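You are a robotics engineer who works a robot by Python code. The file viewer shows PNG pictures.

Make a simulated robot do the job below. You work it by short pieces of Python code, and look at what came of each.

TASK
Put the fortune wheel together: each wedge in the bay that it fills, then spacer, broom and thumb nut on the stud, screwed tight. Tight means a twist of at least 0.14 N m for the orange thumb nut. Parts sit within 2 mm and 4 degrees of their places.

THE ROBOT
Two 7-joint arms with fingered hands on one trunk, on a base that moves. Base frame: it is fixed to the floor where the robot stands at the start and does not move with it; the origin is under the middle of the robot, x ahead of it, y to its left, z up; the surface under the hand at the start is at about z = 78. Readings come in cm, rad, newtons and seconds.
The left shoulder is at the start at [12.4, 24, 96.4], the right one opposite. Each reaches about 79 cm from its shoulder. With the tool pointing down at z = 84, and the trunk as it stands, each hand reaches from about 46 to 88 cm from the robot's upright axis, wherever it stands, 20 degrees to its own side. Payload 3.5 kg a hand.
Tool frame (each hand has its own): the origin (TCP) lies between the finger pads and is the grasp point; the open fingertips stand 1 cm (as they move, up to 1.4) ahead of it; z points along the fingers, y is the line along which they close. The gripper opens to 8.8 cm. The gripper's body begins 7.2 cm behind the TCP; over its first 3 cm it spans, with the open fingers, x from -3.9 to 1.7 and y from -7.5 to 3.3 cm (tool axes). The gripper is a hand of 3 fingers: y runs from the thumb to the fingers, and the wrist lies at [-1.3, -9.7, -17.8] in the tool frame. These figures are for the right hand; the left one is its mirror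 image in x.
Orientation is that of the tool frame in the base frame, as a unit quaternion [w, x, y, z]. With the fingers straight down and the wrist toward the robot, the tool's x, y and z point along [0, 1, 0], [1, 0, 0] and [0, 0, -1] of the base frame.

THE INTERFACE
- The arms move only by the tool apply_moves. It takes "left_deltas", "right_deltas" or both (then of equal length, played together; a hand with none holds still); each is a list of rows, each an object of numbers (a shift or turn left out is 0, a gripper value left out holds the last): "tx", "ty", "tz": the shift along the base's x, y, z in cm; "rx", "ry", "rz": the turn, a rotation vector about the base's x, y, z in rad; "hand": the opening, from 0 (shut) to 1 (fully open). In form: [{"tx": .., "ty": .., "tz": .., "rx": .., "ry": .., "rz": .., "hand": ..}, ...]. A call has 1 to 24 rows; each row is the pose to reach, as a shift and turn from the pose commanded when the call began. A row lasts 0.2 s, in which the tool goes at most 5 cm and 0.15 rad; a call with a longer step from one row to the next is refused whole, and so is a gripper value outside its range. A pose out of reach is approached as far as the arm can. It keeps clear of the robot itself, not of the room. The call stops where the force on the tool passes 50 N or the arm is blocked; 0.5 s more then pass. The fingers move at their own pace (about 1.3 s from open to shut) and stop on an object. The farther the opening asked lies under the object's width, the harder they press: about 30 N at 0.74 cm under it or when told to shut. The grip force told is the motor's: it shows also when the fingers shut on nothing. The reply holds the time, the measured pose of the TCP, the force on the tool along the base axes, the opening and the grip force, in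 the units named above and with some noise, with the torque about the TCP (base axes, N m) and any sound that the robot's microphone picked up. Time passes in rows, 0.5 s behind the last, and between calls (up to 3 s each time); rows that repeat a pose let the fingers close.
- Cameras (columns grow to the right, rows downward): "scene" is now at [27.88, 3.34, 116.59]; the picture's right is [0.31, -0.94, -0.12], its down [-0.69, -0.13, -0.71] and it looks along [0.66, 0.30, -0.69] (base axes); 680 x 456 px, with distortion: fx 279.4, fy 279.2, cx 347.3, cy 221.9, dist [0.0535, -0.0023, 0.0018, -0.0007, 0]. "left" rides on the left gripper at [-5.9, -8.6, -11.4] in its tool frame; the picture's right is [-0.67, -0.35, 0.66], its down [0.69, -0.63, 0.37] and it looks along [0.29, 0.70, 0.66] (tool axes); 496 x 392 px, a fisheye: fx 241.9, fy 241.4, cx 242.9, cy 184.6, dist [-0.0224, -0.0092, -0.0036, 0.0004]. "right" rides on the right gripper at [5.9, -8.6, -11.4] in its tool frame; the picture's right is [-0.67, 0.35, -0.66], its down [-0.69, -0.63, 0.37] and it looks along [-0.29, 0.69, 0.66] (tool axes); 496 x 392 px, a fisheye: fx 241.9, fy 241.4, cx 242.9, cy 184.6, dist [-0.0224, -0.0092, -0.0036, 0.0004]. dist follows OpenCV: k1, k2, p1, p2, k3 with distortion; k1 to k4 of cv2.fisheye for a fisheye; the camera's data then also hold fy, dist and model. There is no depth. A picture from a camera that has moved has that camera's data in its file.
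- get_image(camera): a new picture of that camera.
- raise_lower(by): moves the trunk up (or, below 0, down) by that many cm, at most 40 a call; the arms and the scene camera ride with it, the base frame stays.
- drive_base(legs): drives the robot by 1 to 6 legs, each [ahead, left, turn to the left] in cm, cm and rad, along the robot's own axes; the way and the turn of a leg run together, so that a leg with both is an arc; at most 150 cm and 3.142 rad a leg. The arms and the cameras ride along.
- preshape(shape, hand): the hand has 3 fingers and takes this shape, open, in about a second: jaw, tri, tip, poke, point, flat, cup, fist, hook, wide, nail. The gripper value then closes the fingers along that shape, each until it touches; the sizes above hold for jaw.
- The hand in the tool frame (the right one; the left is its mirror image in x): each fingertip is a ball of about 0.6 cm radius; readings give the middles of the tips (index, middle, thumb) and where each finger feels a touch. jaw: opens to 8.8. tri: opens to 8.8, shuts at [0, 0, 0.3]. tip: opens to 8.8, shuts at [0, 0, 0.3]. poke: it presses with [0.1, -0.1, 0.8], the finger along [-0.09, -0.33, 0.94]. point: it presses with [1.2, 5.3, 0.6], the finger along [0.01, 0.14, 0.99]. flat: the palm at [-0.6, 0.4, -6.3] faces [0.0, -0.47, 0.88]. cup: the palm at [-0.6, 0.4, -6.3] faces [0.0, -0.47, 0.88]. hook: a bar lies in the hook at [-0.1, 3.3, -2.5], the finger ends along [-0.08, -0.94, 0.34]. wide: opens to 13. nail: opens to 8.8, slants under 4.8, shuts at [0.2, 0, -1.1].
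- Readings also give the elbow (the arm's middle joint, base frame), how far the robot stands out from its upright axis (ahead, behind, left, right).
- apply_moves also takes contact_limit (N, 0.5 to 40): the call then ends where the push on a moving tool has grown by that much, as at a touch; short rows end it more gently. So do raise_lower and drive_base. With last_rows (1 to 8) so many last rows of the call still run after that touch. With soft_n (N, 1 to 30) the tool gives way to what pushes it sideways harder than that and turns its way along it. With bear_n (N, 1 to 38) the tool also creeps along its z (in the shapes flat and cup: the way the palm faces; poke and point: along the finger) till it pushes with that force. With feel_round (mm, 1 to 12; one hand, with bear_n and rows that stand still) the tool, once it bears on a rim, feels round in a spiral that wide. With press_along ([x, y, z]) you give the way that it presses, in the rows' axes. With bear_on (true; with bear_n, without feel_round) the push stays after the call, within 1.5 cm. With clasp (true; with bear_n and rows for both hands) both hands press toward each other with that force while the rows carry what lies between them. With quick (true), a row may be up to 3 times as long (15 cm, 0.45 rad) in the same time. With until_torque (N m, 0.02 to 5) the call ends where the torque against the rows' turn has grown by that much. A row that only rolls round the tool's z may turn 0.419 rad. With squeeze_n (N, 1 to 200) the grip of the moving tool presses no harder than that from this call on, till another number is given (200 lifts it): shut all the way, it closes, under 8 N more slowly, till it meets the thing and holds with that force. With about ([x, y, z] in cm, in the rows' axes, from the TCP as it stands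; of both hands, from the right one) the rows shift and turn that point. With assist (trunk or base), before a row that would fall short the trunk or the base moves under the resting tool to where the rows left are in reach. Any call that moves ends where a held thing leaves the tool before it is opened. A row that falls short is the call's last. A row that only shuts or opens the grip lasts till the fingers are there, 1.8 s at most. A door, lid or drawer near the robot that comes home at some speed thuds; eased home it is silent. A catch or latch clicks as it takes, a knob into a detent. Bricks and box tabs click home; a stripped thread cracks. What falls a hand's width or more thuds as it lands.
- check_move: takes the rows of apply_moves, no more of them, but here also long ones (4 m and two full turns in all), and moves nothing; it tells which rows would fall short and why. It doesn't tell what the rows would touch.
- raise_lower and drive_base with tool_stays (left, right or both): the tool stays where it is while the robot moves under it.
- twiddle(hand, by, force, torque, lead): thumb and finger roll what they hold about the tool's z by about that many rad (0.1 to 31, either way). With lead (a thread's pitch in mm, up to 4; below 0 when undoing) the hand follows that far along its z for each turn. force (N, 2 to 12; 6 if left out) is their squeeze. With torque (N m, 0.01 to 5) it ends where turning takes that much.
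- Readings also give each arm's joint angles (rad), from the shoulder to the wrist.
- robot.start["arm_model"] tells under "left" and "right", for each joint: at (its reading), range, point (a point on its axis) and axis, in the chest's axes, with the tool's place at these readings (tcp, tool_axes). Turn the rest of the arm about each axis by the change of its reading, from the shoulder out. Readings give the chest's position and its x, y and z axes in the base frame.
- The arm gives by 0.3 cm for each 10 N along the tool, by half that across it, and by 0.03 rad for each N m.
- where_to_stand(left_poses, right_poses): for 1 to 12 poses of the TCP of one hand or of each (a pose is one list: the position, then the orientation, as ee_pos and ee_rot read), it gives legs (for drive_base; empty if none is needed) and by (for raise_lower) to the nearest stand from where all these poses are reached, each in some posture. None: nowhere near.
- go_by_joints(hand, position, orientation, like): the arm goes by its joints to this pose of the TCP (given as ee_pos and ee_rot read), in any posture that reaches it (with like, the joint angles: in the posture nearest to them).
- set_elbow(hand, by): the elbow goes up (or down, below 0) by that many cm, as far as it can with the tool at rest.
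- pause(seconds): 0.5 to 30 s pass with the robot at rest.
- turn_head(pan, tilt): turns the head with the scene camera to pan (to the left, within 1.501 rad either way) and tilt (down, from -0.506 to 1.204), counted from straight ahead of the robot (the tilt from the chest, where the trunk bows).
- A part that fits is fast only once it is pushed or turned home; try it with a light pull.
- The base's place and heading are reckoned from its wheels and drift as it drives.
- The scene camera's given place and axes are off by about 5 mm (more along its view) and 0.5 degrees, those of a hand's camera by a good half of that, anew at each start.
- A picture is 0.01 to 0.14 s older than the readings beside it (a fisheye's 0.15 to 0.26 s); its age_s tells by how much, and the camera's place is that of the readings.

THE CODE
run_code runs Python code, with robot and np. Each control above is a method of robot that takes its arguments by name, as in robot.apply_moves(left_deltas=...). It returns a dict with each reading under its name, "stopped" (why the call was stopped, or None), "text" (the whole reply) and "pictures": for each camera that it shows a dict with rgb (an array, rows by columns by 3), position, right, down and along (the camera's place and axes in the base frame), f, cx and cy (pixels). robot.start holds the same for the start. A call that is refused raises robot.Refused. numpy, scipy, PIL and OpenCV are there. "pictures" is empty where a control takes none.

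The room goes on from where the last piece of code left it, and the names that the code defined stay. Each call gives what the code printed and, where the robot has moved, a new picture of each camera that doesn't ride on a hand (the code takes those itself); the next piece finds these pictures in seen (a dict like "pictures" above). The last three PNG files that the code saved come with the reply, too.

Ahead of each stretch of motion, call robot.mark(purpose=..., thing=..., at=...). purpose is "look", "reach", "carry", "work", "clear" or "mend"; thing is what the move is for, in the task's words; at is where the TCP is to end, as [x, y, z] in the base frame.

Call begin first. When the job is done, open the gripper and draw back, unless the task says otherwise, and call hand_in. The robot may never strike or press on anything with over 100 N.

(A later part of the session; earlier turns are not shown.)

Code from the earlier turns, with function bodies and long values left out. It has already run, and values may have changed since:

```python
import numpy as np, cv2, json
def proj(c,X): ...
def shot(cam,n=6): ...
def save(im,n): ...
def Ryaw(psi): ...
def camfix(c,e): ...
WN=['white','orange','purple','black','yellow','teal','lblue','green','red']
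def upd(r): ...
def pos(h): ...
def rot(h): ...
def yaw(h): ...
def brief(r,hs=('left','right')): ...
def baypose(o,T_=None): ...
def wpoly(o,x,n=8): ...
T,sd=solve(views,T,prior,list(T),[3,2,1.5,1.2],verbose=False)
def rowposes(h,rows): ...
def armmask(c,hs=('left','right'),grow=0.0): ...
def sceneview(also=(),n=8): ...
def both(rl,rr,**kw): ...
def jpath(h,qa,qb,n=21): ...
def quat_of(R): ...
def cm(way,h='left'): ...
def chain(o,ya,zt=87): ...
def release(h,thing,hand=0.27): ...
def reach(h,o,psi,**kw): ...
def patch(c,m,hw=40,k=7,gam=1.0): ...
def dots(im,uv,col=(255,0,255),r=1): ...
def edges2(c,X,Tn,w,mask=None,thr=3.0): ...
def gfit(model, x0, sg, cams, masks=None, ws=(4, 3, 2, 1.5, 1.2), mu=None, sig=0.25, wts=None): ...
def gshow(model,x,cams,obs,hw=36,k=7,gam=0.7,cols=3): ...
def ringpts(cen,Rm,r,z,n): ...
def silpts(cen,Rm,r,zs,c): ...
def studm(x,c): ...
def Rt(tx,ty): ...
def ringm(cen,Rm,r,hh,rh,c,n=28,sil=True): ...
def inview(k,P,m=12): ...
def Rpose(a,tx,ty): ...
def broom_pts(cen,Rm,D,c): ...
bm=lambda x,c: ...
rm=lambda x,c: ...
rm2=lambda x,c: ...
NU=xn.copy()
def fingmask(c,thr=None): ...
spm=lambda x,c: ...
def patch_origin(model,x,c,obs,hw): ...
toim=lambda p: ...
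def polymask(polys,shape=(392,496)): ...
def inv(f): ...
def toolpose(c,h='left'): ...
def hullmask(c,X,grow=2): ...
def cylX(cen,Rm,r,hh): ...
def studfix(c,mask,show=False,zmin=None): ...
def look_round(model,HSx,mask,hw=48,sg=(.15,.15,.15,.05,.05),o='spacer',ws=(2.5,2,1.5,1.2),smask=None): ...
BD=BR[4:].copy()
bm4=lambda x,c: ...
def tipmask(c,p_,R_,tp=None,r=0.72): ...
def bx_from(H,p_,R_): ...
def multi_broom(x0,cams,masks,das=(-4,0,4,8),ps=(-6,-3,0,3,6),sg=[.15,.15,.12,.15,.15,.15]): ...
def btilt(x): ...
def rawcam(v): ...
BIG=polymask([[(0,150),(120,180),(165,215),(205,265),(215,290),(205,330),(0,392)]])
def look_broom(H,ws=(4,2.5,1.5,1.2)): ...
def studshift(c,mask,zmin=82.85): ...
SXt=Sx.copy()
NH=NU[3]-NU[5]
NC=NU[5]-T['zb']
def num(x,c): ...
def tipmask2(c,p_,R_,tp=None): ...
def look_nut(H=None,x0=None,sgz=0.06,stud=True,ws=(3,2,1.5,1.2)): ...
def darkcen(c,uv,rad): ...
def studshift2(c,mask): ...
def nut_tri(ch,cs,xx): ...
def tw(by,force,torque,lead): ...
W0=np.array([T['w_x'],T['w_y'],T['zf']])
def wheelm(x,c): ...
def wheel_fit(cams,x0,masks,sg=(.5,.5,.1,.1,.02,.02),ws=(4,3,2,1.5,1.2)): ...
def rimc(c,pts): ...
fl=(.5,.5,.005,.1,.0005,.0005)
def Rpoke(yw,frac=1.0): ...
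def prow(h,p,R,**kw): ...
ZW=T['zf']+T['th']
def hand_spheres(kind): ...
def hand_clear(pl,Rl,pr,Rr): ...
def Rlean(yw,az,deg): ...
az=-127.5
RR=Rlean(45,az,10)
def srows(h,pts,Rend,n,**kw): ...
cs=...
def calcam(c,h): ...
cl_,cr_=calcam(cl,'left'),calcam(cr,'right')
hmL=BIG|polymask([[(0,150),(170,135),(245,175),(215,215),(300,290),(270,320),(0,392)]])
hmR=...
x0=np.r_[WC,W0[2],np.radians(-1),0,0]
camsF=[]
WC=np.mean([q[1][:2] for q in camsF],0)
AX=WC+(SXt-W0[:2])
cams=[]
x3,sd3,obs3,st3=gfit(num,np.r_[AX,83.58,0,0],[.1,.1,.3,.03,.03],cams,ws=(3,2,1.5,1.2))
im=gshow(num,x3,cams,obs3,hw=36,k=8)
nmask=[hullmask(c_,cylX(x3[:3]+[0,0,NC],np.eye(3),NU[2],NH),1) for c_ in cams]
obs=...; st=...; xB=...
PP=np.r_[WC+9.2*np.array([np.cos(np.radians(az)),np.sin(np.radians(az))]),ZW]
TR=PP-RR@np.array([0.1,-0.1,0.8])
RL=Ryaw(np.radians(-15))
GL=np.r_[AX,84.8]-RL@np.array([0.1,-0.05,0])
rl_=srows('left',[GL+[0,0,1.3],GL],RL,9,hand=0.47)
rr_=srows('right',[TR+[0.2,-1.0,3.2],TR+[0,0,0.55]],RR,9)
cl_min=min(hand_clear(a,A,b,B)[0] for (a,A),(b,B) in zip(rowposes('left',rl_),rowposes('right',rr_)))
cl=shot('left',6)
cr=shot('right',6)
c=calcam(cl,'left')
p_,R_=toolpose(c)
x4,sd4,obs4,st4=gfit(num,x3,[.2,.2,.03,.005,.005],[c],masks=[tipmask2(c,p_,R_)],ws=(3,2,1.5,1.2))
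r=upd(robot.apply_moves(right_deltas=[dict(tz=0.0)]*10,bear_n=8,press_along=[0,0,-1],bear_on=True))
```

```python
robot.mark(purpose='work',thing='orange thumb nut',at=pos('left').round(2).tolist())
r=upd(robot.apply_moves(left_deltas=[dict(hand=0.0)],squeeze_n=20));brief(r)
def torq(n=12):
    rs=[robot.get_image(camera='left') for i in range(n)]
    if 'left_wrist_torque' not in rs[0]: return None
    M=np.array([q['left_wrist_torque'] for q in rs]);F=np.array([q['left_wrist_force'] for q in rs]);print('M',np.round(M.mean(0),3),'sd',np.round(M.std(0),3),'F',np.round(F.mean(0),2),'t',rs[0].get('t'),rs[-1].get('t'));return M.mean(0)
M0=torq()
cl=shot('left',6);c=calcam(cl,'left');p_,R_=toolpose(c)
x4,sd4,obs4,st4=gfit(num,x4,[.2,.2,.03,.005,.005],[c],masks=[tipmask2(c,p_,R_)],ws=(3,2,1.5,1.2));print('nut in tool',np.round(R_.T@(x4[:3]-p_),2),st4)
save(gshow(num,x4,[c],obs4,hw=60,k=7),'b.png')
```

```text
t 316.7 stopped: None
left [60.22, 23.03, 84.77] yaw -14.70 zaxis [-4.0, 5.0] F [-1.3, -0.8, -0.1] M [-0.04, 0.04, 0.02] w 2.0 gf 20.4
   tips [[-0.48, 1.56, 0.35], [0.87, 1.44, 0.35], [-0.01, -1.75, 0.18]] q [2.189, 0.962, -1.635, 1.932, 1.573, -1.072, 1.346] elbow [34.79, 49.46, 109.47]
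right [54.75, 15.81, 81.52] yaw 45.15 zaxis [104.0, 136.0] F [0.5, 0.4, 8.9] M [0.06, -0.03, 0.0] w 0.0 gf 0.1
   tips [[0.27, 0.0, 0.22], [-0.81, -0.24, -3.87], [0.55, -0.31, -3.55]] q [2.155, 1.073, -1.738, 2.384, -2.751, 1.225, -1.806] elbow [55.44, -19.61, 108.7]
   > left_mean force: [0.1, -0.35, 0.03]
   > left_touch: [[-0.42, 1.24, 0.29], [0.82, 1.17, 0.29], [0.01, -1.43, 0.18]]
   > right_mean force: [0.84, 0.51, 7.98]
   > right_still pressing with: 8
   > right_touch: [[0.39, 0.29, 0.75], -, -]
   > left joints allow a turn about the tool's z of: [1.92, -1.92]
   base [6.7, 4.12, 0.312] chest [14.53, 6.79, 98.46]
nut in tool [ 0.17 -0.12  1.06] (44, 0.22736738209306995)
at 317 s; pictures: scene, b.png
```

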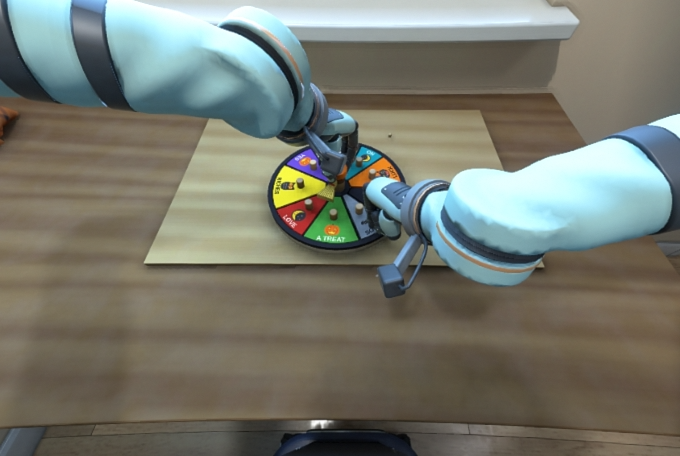

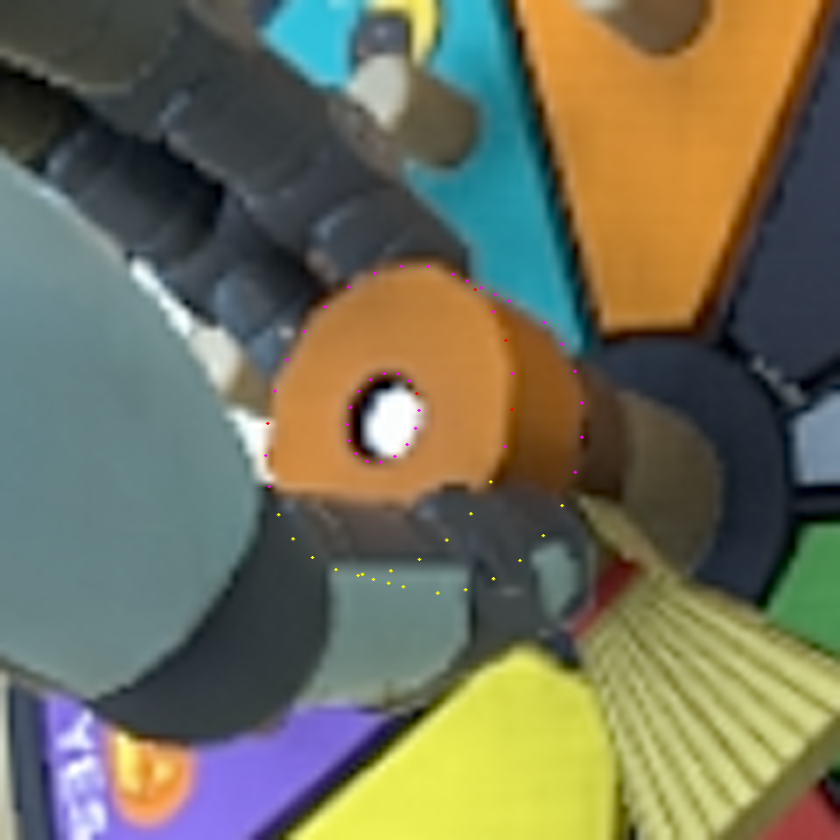

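```python
ab=rot('left')@np.array([0.1,-0.1,0]);ab=[float(ab[0]),float(ab[1]),0.0]
def turn(step,n,lim):
    rows=[dict(rz=-step*(i+1)) for i in range(n)];y0=yaw('left')
    r=upd(robot.apply_moves(left_deltas=rows,about=ab,until_torque=lim));brief(r);print('turned %.1f deg'%(yaw('left')-y0));return r
robot.mark(purpose='work',thing='orange thumb nut',at=pos('left').round(2).tolist())
r=turn(0.03,24,0.17)
cl=shot('left',6);c=calcam(cl,'left');p_,R_=toolpose(c)
x4,sd4,obs4,st4=gfit(num,x4,[.2,.2,.03,.005,.005],[c],masks=[tipmask2(c,p_,R_)],ws=(3,2,1.5,1.2));print('nut in tool',np.round(R_.T@(x4[:3]-p_),2),st4)
save(gshow(num,x4,[c],obs4,hw=60,k=7),'b.png')
cs=rawcam(sceneview());xw,ob=wheel_fit([cs],np.r_[WC,W0[2],np.radians(-1),0,0],[armmask(cs)],sg=fl,ws=(3,2,1.5,1.2))
```

```text
t 319.3 stopped: stopped in row 7 (left hand): the torque grew by the amount asked; the commanded pose is now the measured one
left [60.19, 23.08, 84.75] yaw -25.32 zaxis [0.0, 0.0] F [0.2, -0.6, -0.2] M [-0.01, 0.03, 0.19] w 1.93 gf 20.2
   tips [[-0.48, 1.56, 0.35], [0.87, 1.44, 0.35], [-0.34, -1.77, 0.15]] q [2.133, 0.993, -1.587, 1.904, 1.644, -0.981, 1.035] elbow [34.1, 50.23, 108.39]
right [54.76, 15.8, 81.56] yaw 45.16 zaxis [106.0, 137.0] F [-1.3, 0.1, 7.3] M [0.04, -0.04, 0.01] w 0.0 gf 0.0
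   tips [[0.08, 0.41, 0.43], [-0.81, -0.24, -3.87], [0.55, -0.31, -3.55]] q [2.155, 1.075, -1.738, 2.384, -2.747, 1.223, -1.808] elbow [55.45, -19.27, 108.84]
   > left_touch: [[-0.44, 1.2, 0.22], [0.73, 1.19, 0.28], [-0.21, -1.51, 0.18]]
   > right_still pressing with: 8
   > right_touch: [[0.27, 0.72, 0.93], -, -]
   > left joints allow a turn about the tool's z of: [1.745, -2.094]
   > stopped in row 7 (left hand): the torque grew by the amount asked; the commanded pose is now the measured one
   base [6.7, 4.12, 0.312] chest [14.53, 6.79, 98.46]
turned -10.6 deg
nut in tool [ 0.13 -0.06  1.13] (40, 0.25994578747895525)
s136 view fix [ 0.02  0.   -0.01 -0.01  0.08  0.02] n 83 med 0.11
wheel [60.28 23.23 79.91] shift [ 0.35  1.42 -0.  ] turn -1.1 tilt [-0.01  0.  ] (97, 0.24618816000802216)
at 319 s; pictures: scene, b.png
```

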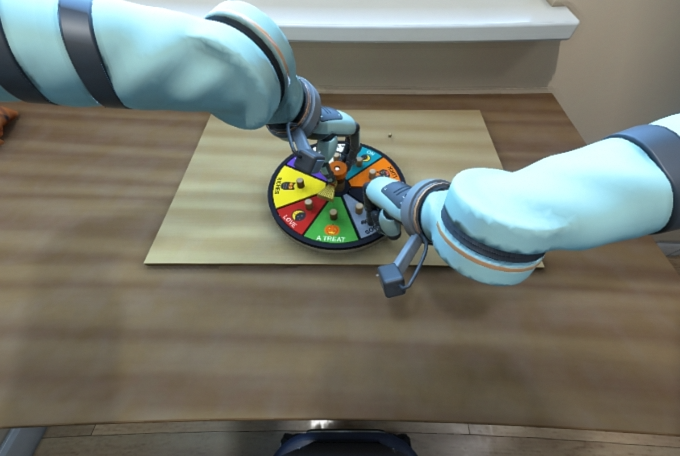

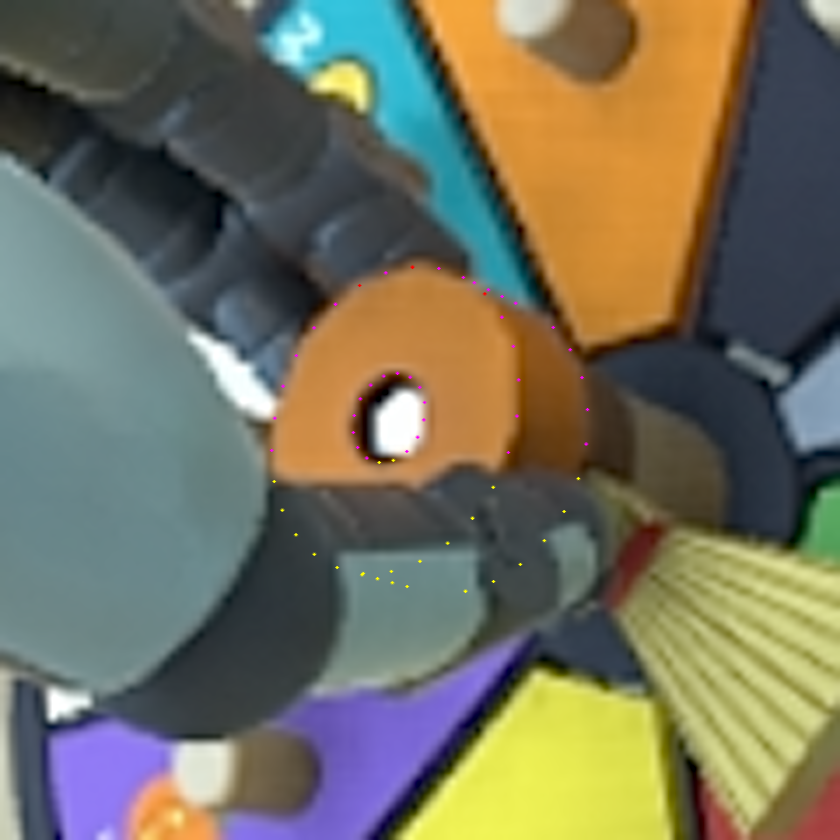

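```python
Ms=[]
for i in range(3):
    r=upd(robot.pause(seconds=0.5));Ms.append(r['left_wrist_torque']);print(r['t'],r['left_wrist_torque'],r['left_mean force'],r['right_mean force'],r['left_fingertips'],r['left_grasp_force'],[l for l in r['text'].split('\n') if 'sound' in l.lower() or 'heard' in l.lower()])
print(np.mean(Ms,0))
```

```text
319.8 [-0.01, 0.03, 0.16] [0.4, -0.03, 0.64] [-0.34, -0.01, 7.09] [[-0.48, 1.56, 0.35], [0.87, 1.44, 0.35], [-0.34, -1.77, 0.15]] 19.6 []
320.3 [0.03, 0.01, 0.18] [-0.55, -1.54, 0.42] [0.25, 0.44, 7.82] [[-0.48, 1.56, 0.35], [0.87, 1.44, 0.35], [-0.2, -1.83, 0.18]] 19.7 []
320.8 [0.04, 0.01, 0.21] [-0.5, -1.81, 0.26] [0.61, 0.67, 8.66] [[-0.48, 1.56, 0.35], [0.87, 1.44, 0.35], [-0.2, -1.83, 0.18]] 20.6 []
[0.02 0.02 0.18]
at 321 s; pictures: scene
```

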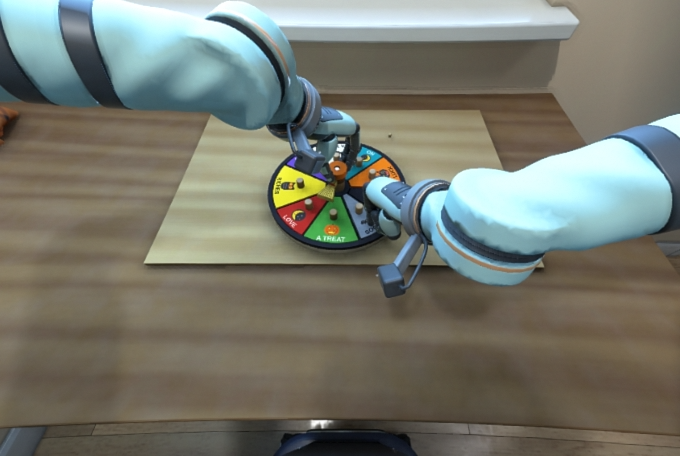

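```python
robot.mark(purpose='clear',thing='orange thumb nut',at=[58,40,93])
r=upd(robot.apply_moves(left_deltas=[dict(hand=0.5)],squeeze_n=200));brief(r)
if r['left_grip_width']>3.8 and 'left_touch' not in r['text']:
    pl,pr=pos('left'),pos('right')
    rl_=srows('left',[pl+[0,0,3.2],pl+[-0.5,6,7],np.array([58,40,93.5])],Ryaw(np.radians(-20)),12)
    rr_=srows('right',[pr+[0,0,2.6],pr+[0.8,-5.5,7],np.array([61,-3,93.0])],Ryaw(np.radians(25)),12)
    for q in rl_[5:]: q['hand']=0.8
    print(min(hand_clear(a,A,b,B)[0] for (a,A),(b,B) in zip(rowposes('left',rl_),rowposes('right',rr_))))
    for (a,A),(b,B) in zip(rowposes('left',rl_),rowposes('right',rr_)): print(np.round(a,1),np.round(b,1))
    r=both(rl_,rr_)
```

```text
t 322.3 stopped: None
left [60.2, 23.06, 84.72] yaw -25.58 zaxis [2.0, 1.0] F [0.2, -0.1, -1.0] M [0.02, -0.02, -0.03] w 4.32 gf 0.2
   tips [[-0.47, 2.85, 0.28], [1.03, 2.77, 0.27], [0.0, -2.95, 0.25]] q [2.131, 0.993, -1.587, 1.904, 1.646, -0.979, 1.028] elbow [33.92, 50.45, 108.25]
right [54.8, 15.83, 81.54] yaw 45.04 zaxis [105.0, 140.0] F [0.4, 1.5, 8.0] M [0.11, -0.02, 0.02] w 0.0 gf 0.1
   tips [[0.09, 0.34, 0.28], [-0.81, -0.24, -3.87], [0.55, -0.31, -3.55]] q [2.155, 1.075, -1.738, 2.384, -2.751, 1.225, -1.806] elbow [55.54, -19.12, 108.48]
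   > left_mean force: [-0.51, -0.88, 0.41]
   > right_mean force: [0.93, 0.33, 8.35]
   > right_still pressing with: 8
   > right_touch: [[0.35, 0.66, 0.84], -, -]
   > left joints allow a turn about the tool's z of: [1.745, -2.094]
   base [6.7, 4.13, 0.312] chest [14.55, 6.81, 98.46]
5.011852605309382
[60.2 23.1 84.7] [54.8 15.8 81.5]
[60.2 23.1 85.2] [54.8 15.8 82.1]
[60.2 23.1 86.1] [54.8 15.8 83. ]
[60.2 23.1 87.5] [54.8 15.8 84.5]
[60.2 23.6 89. ] [55.  14.4 86.3]
[60.  26.2 90.7] [55.4 11.2 88.1]
[59.7 29.5 91.8] [56.1  8.1 89.6]
[59.3 32.4 92.6] [57.2  5.  91. ]
[58.9 35.1 93.1] [58.4  2.1 92. ]
[58.5 37.3 93.4] [59.5 -0.1 92.6]
[58.2 38.7 93.5] [60.3 -1.7 92.9]
[58.1 39.6 93.5] [60.7 -2.5 93. ]
[58.  40.  93.5] [61. -3. 93.]
t 325.2 stopped: None
left [58.06, 39.92, 93.46] yaw -20.11 zaxis [-0.0, -3.0] F [-0.1, -0.3, -0.4] M [0.01, -0.02, 0.04] w 7.08 gf 0.0
   tips [[-0.56, 4.14, 0.28], [1.09, 4.16, 0.29], [0.02, -4.22, 0.28]] q [2.128, 1.422, -1.477, 1.838, 2.077, -1.133, 0.56] elbow [23.29, 57.13, 109.54]
right [60.96, -3.18, 92.92] yaw 25.32 zaxis [-1.0, -9.0] F [0.9, -0.3, 1.1] M [0.02, 0.01, 0.02] w 0.0 gf 0.0
   tips [[0.15, 0.13, 0.34], [-0.81, -0.24, -3.87], [0.55, -0.31, -3.55]] q [2.398, 1.738, -1.681, 2.353, -2.079, 1.396, -2.484] elbow [44.02, -36.3, 110.74]
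   > left joints allow a turn about the tool's z of: [1.222, -2.269]
   > right joints allow a turn about the tool's z of: [6.109, -0.349]
   base [6.7, 4.12, 0.312] chest [14.57, 6.62, 98.8]
at 325 s; pictures: scene
```

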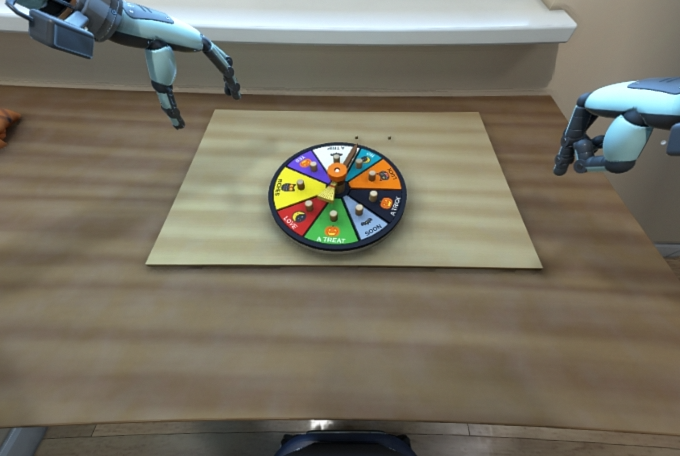

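```python
cs=rawcam(sceneview());cl=calcam(shot('left',8),'left');cr=calcam(shot('right',8),'right')
x0=np.r_[WC,W0[2],np.radians(-1),0,0];fits=[]
hmL2=BIG|polymask([[(0,150),(170,135),(245,175),(215,215),(290,285),(270,320),(0,392)]]);hmR2=polymask([[(215,150),(330,130),(496,150),(496,392),(400,392),(260,290),(215,215)]])
for c_,m_ in ((cs,armmask(cs)),(cl,hmL2),(cr,hmR2)):
    u=proj(c_,np.r_[WC,81]);print(np.round(u))
    if c_['model']=='fisheye' and np.hypot(u[0]-c_['cx'],u[1]-c_['cy'])>215: continue
    xw,ob=wheel_fit([c_],x0,[m_],sg=(.3,.3,.005 if c_ is cs else .1,.05,.002,.002),ws=(3,2,1.5,1.2));fits.append((c_,xw,m_))
def towheel(c_,xw):
    R=Rpose(*xw[3:]);c2={k:v_ for k,v_ in c_.items()};c2['position']=R.T@(c_['position']-xw[:3])+W0
    for k in ('right','down','along'): c2[k]=R.T@np.array(c_[k])
    return c2
cams=[towheel(c_,xw) for c_,xw,m_ in fits];mks=[m_ for c_,xw,m_ in fits]
for o_ in WN:
    def wm(x,c):
        P=wpoly(o_,x,5);Rm=Rt(x[4],x[5]);Xs=[];Ts=[]
        for i in range(len(P)):
            a,b=P[i],P[(i+1)%len(P)];L=np.linalg.norm(b-a);n=7 if i in (4,6) else 2;s=(np.arange(n)+0.5)/n;Xs.append(a+np.outer(s,b-a));Ts.append(np.tile((b-a)/L,(n,1)))
        A,TA,NA=ringpts(x[:3],Rm,T['kr'],T['kh'],16);B,TB,NB=ringpts(x[:3],Rm,T['kr'],0,16);d=c['position']-x[:3];d[2]=0;d/=np.linalg.norm(d)
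        X=np.vstack(Xs+[A,B]);n0=len(X)-32
        return X,np.vstack(Ts+[TA,TB]),np.r_[np.full(n0,o_!='black'),NA@d<0.3,NB@d>0.3]
    x,sd_,obs,st=gfit(wm,baypose(o_),[.3,.3,.3,.05,.04 if o_!='black' else .01,.04 if o_!='black' else .01],cams,masks=mks,ws=(2,1.5,1.2))
    b=baypose(o_);print('%-7s'%o_,'shift mm',np.round((x[:3]-b[:3])*10,1),'turn %.1f'%np.degrees(x[3]-b[3]),'tilt',np.round(np.degrees(x[4:]),1),st)
x3,sd3,obs3,st3=gfit(num,np.r_[SXt,83.6,0,0],[.1,.1,.3,.03,.03],cams,ws=(3,2,1.5,1.2));print('nut',np.round(x3[:2]-SXt,3),'z %.3f'%x3[2],np.round(np.degrees(x3[3:]),1),st3)
nmask=[hullmask(c_,cylX(x3[:3]+[0,0,NC],np.eye(3),NU[2],NH),1) for c_ in cams]
xB,sd_,obs,st=multi_broom(np.r_[SXt,82.7,np.radians(-3.5),0,0],cams,[a|b for a,b in zip(nmask,mks)],das=(-6,-3,0,3),ps=(0,))
print('broom',np.round(xB[:2]-SXt,2),'bottom z %.2f'%xB[2],btilt(xB),st)
save(patch(cs,proj(cs,np.r_[WC,81]),80,7,0.8)[0],'a.png')
save(np.hstack([patch(c_,proj(c_,np.r_[WC,81]),110,4,0.8)[0] for c_ in (cl,cr)]),'b.png')
```

```text
s137 view fix [ 0.01 -0.   -0.02 -0.01  0.08 -0.01] n 138 med 0.09
[337. 187.]
wheel [60.29 23.24 79.91] shift [ 0.35  1.43 -0.  ] turn -1.0 tilt [-0.08  0.12] (179, 0.22664520650807257)
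[374. 121.]
wheel [60.22 23.08 79.84] shift [ 0.28  1.27 -0.08] turn -1.0 tilt [ 0.05 -0.03] (176, 0.19834382110841528)
[87. 62.]
wheel [60.19 23.42 79.78] shift [ 0.25  1.61 -0.13] turn -0.9 tilt [-0.09  0.06] (174, 0.14209717789602738)
white   shift mm [-0.4 -0.3 -0.1] turn 0.4 tilt [ 0.4 -1.3] (112, 0.20015429788395314)
orange  shift mm [ 0.9 -0.1 -0.4] turn -0.6 tilt [ 0.1 -1.1] (115, 0.15013175854639738)
purple  shift mm [-0.4 -0.5 -0.1] turn -0.0 tilt [-0.  -0.5] (109, 0.1927512301639795)
black   shift mm [ 0.4 -0.5 -0.3] turn 0.0 tilt [-0.1 -0.1] (48, 0.14093266540857058)
yellow  shift mm [-0.2  0.   0.1] turn 0.3 tilt [ 0.6 -1. ] (117, 0.16475208991935347)
teal    shift mm [ 0.8 -0.7 -0.2] turn -0.3 tilt [-0.8 -0.2] (114, 0.16420323564109301)
lblue   shift mm [ 0.6 -0.   0.2] turn 0.0 tilt [-0.  -1.5] (118, 0.18443593716512646)
green   shift mm [-0.7  0.2 -0.1] turn -0.1 tilt [ 0.3 -0.1] (118, 0.18294947467097666)
red     shift mm [-0.1 -0.3 -0.1] turn -0.1 tilt [-0.4 -0.1] (118, 0.1510890455494232)
nut [0.04 0.01] z 83.613 [ 0.4 -0.9] (190, 0.17724590666545054)
[177, 173, 116, 97]
broom [-0.   -0.05] bottom z 82.71 dir -3.4 handle up 0.2 roll 0.8 (194, 0.16279086569928583)
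at 325 s; pictures: a.png, b.png
```

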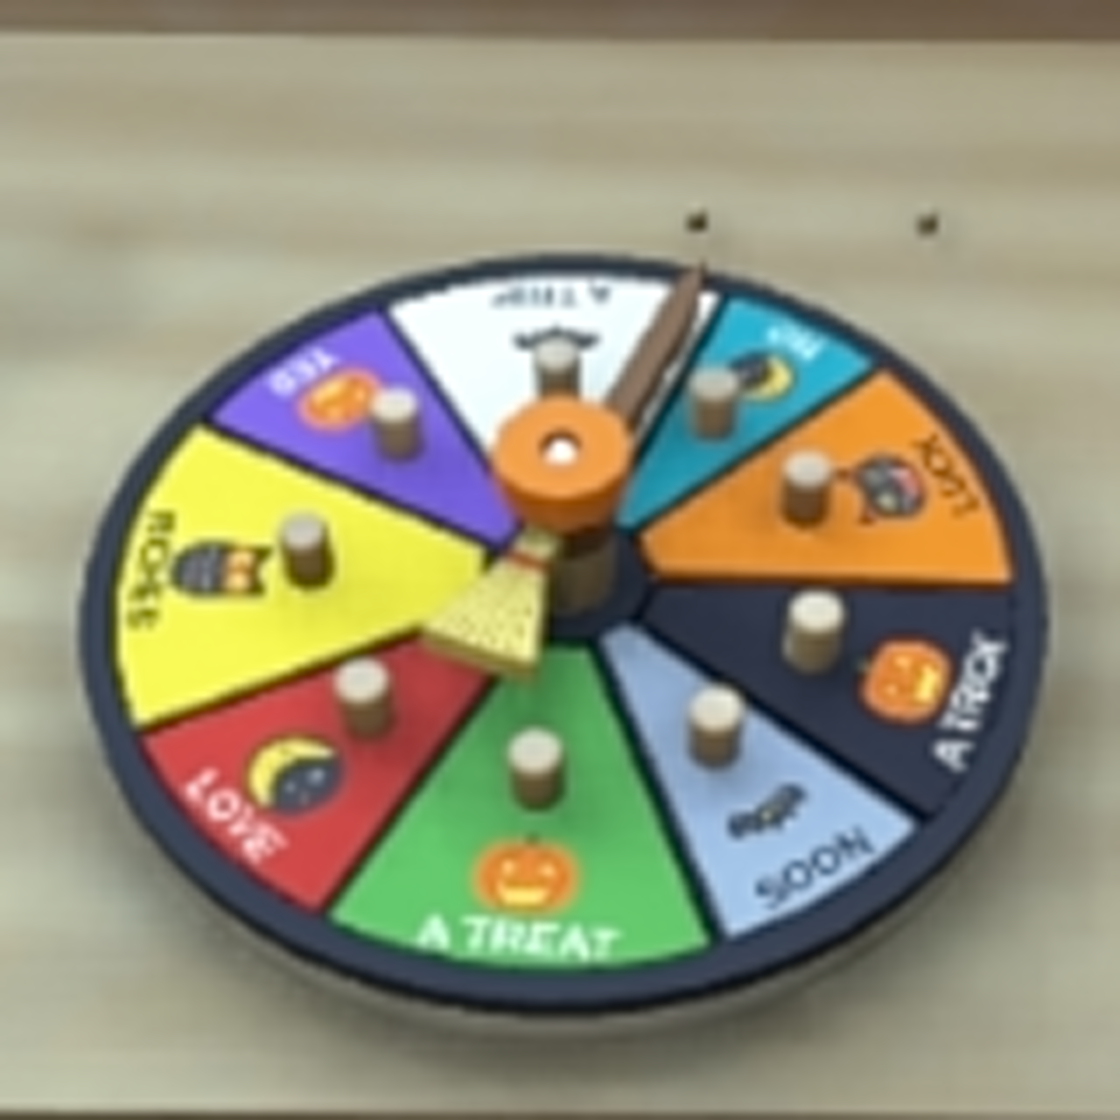

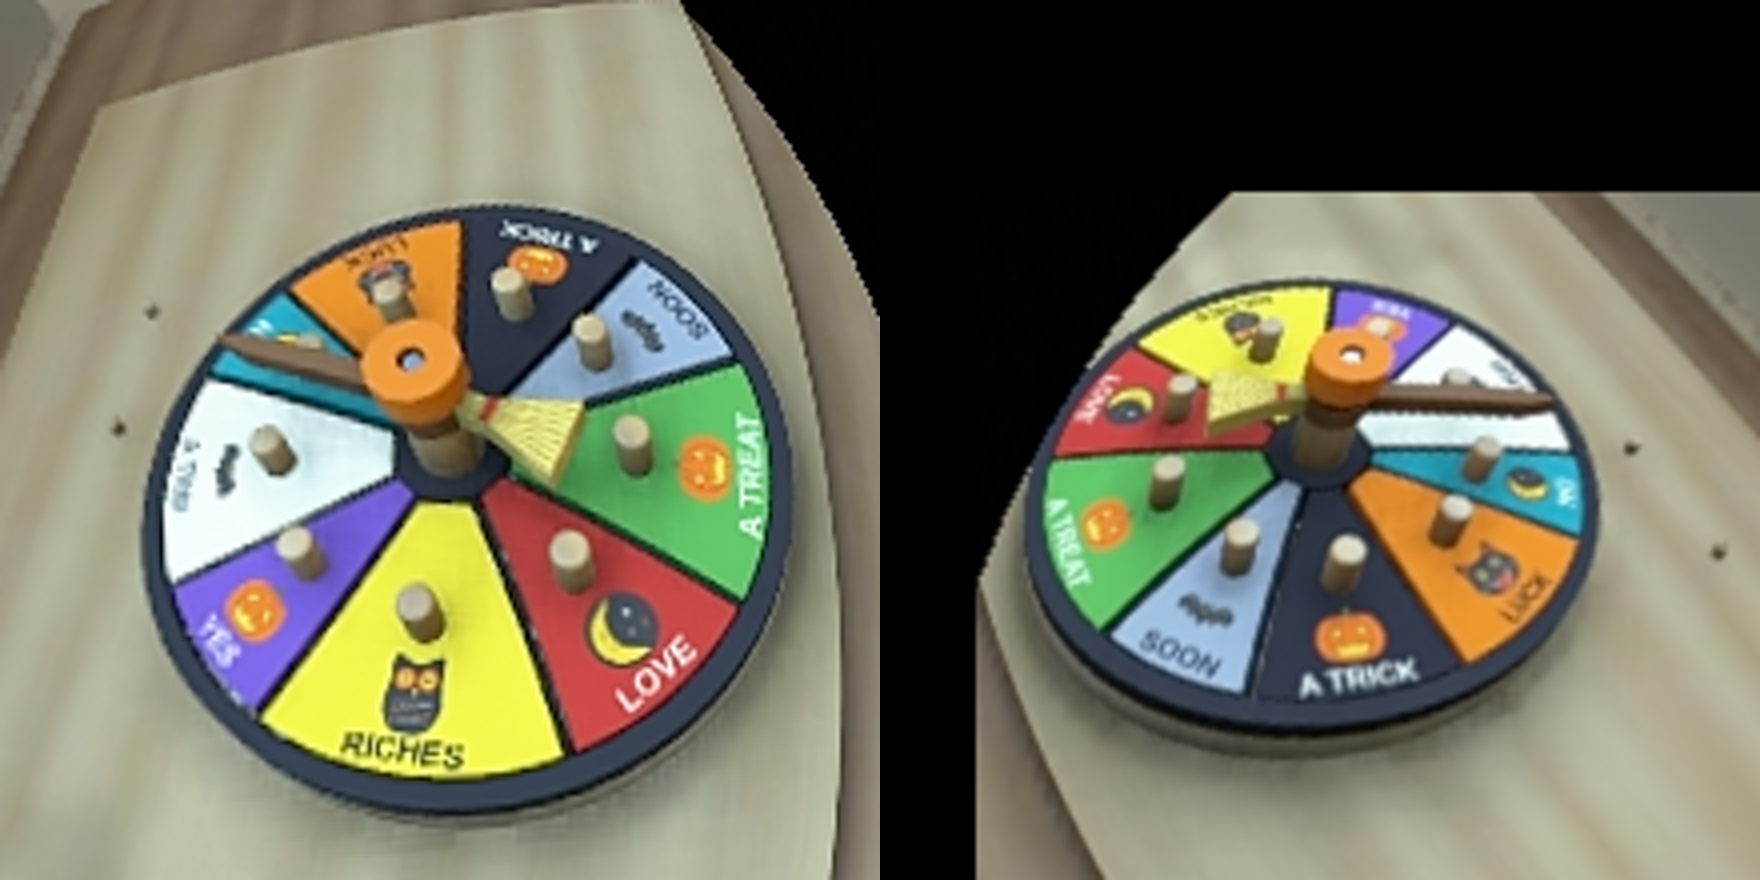

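```python
robot.mark(purpose='clear',thing='fortune wheel',at=pos('right').round(2).tolist())
r=upd(robot.preshape(shape='jaw',hand='right'));brief(r)
```

```text
t 326.1 stopped: None
left [57.98, 40.03, 93.5] yaw -20.11 zaxis [-0.0, -3.0] F [0.2, 0.8, 0.3] M [-0.05, -0.02, -0.02] w 7.08 gf 0.0
   tips [[-0.56, 4.14, 0.28], [1.09, 4.16, 0.29], [0.02, -4.22, 0.28]] q [2.128, 1.424, -1.477, 1.836, 2.08, -1.134, 0.557] elbow [23.08, 56.98, 109.72]
right [60.97, -3.16, 92.87] yaw 25.32 zaxis [-1.0, -9.0] F [-0.5, 0.1, 1.0] M [0.02, -0.01, 0.02] w 8.1 gf 0.0
   tips [[0.26, 4.58, 0.28], [-0.99, 4.62, 0.39], [-0.04, -4.75, 0.22]] q [2.396, 1.738, -1.682, 2.354, -2.08, 1.395, -2.482] elbow [44.02, -36.3, 110.74]
   base [6.7, 4.12, 0.312] chest [14.58, 6.63, 98.8]
at 326 s; pictures: scene
```

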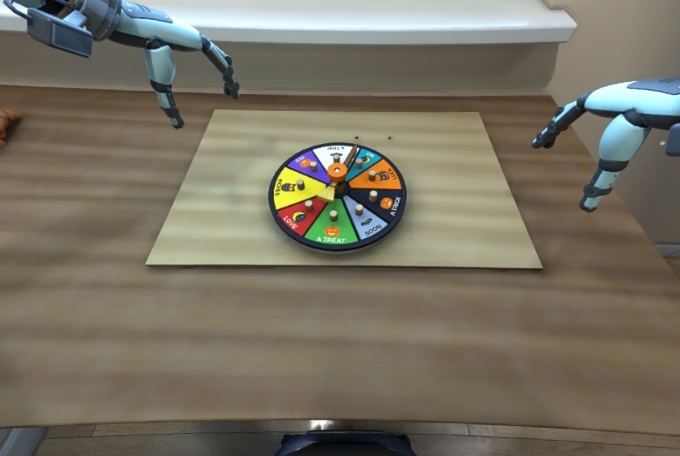

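Request:
hand_in()

```text
Handed in.
```

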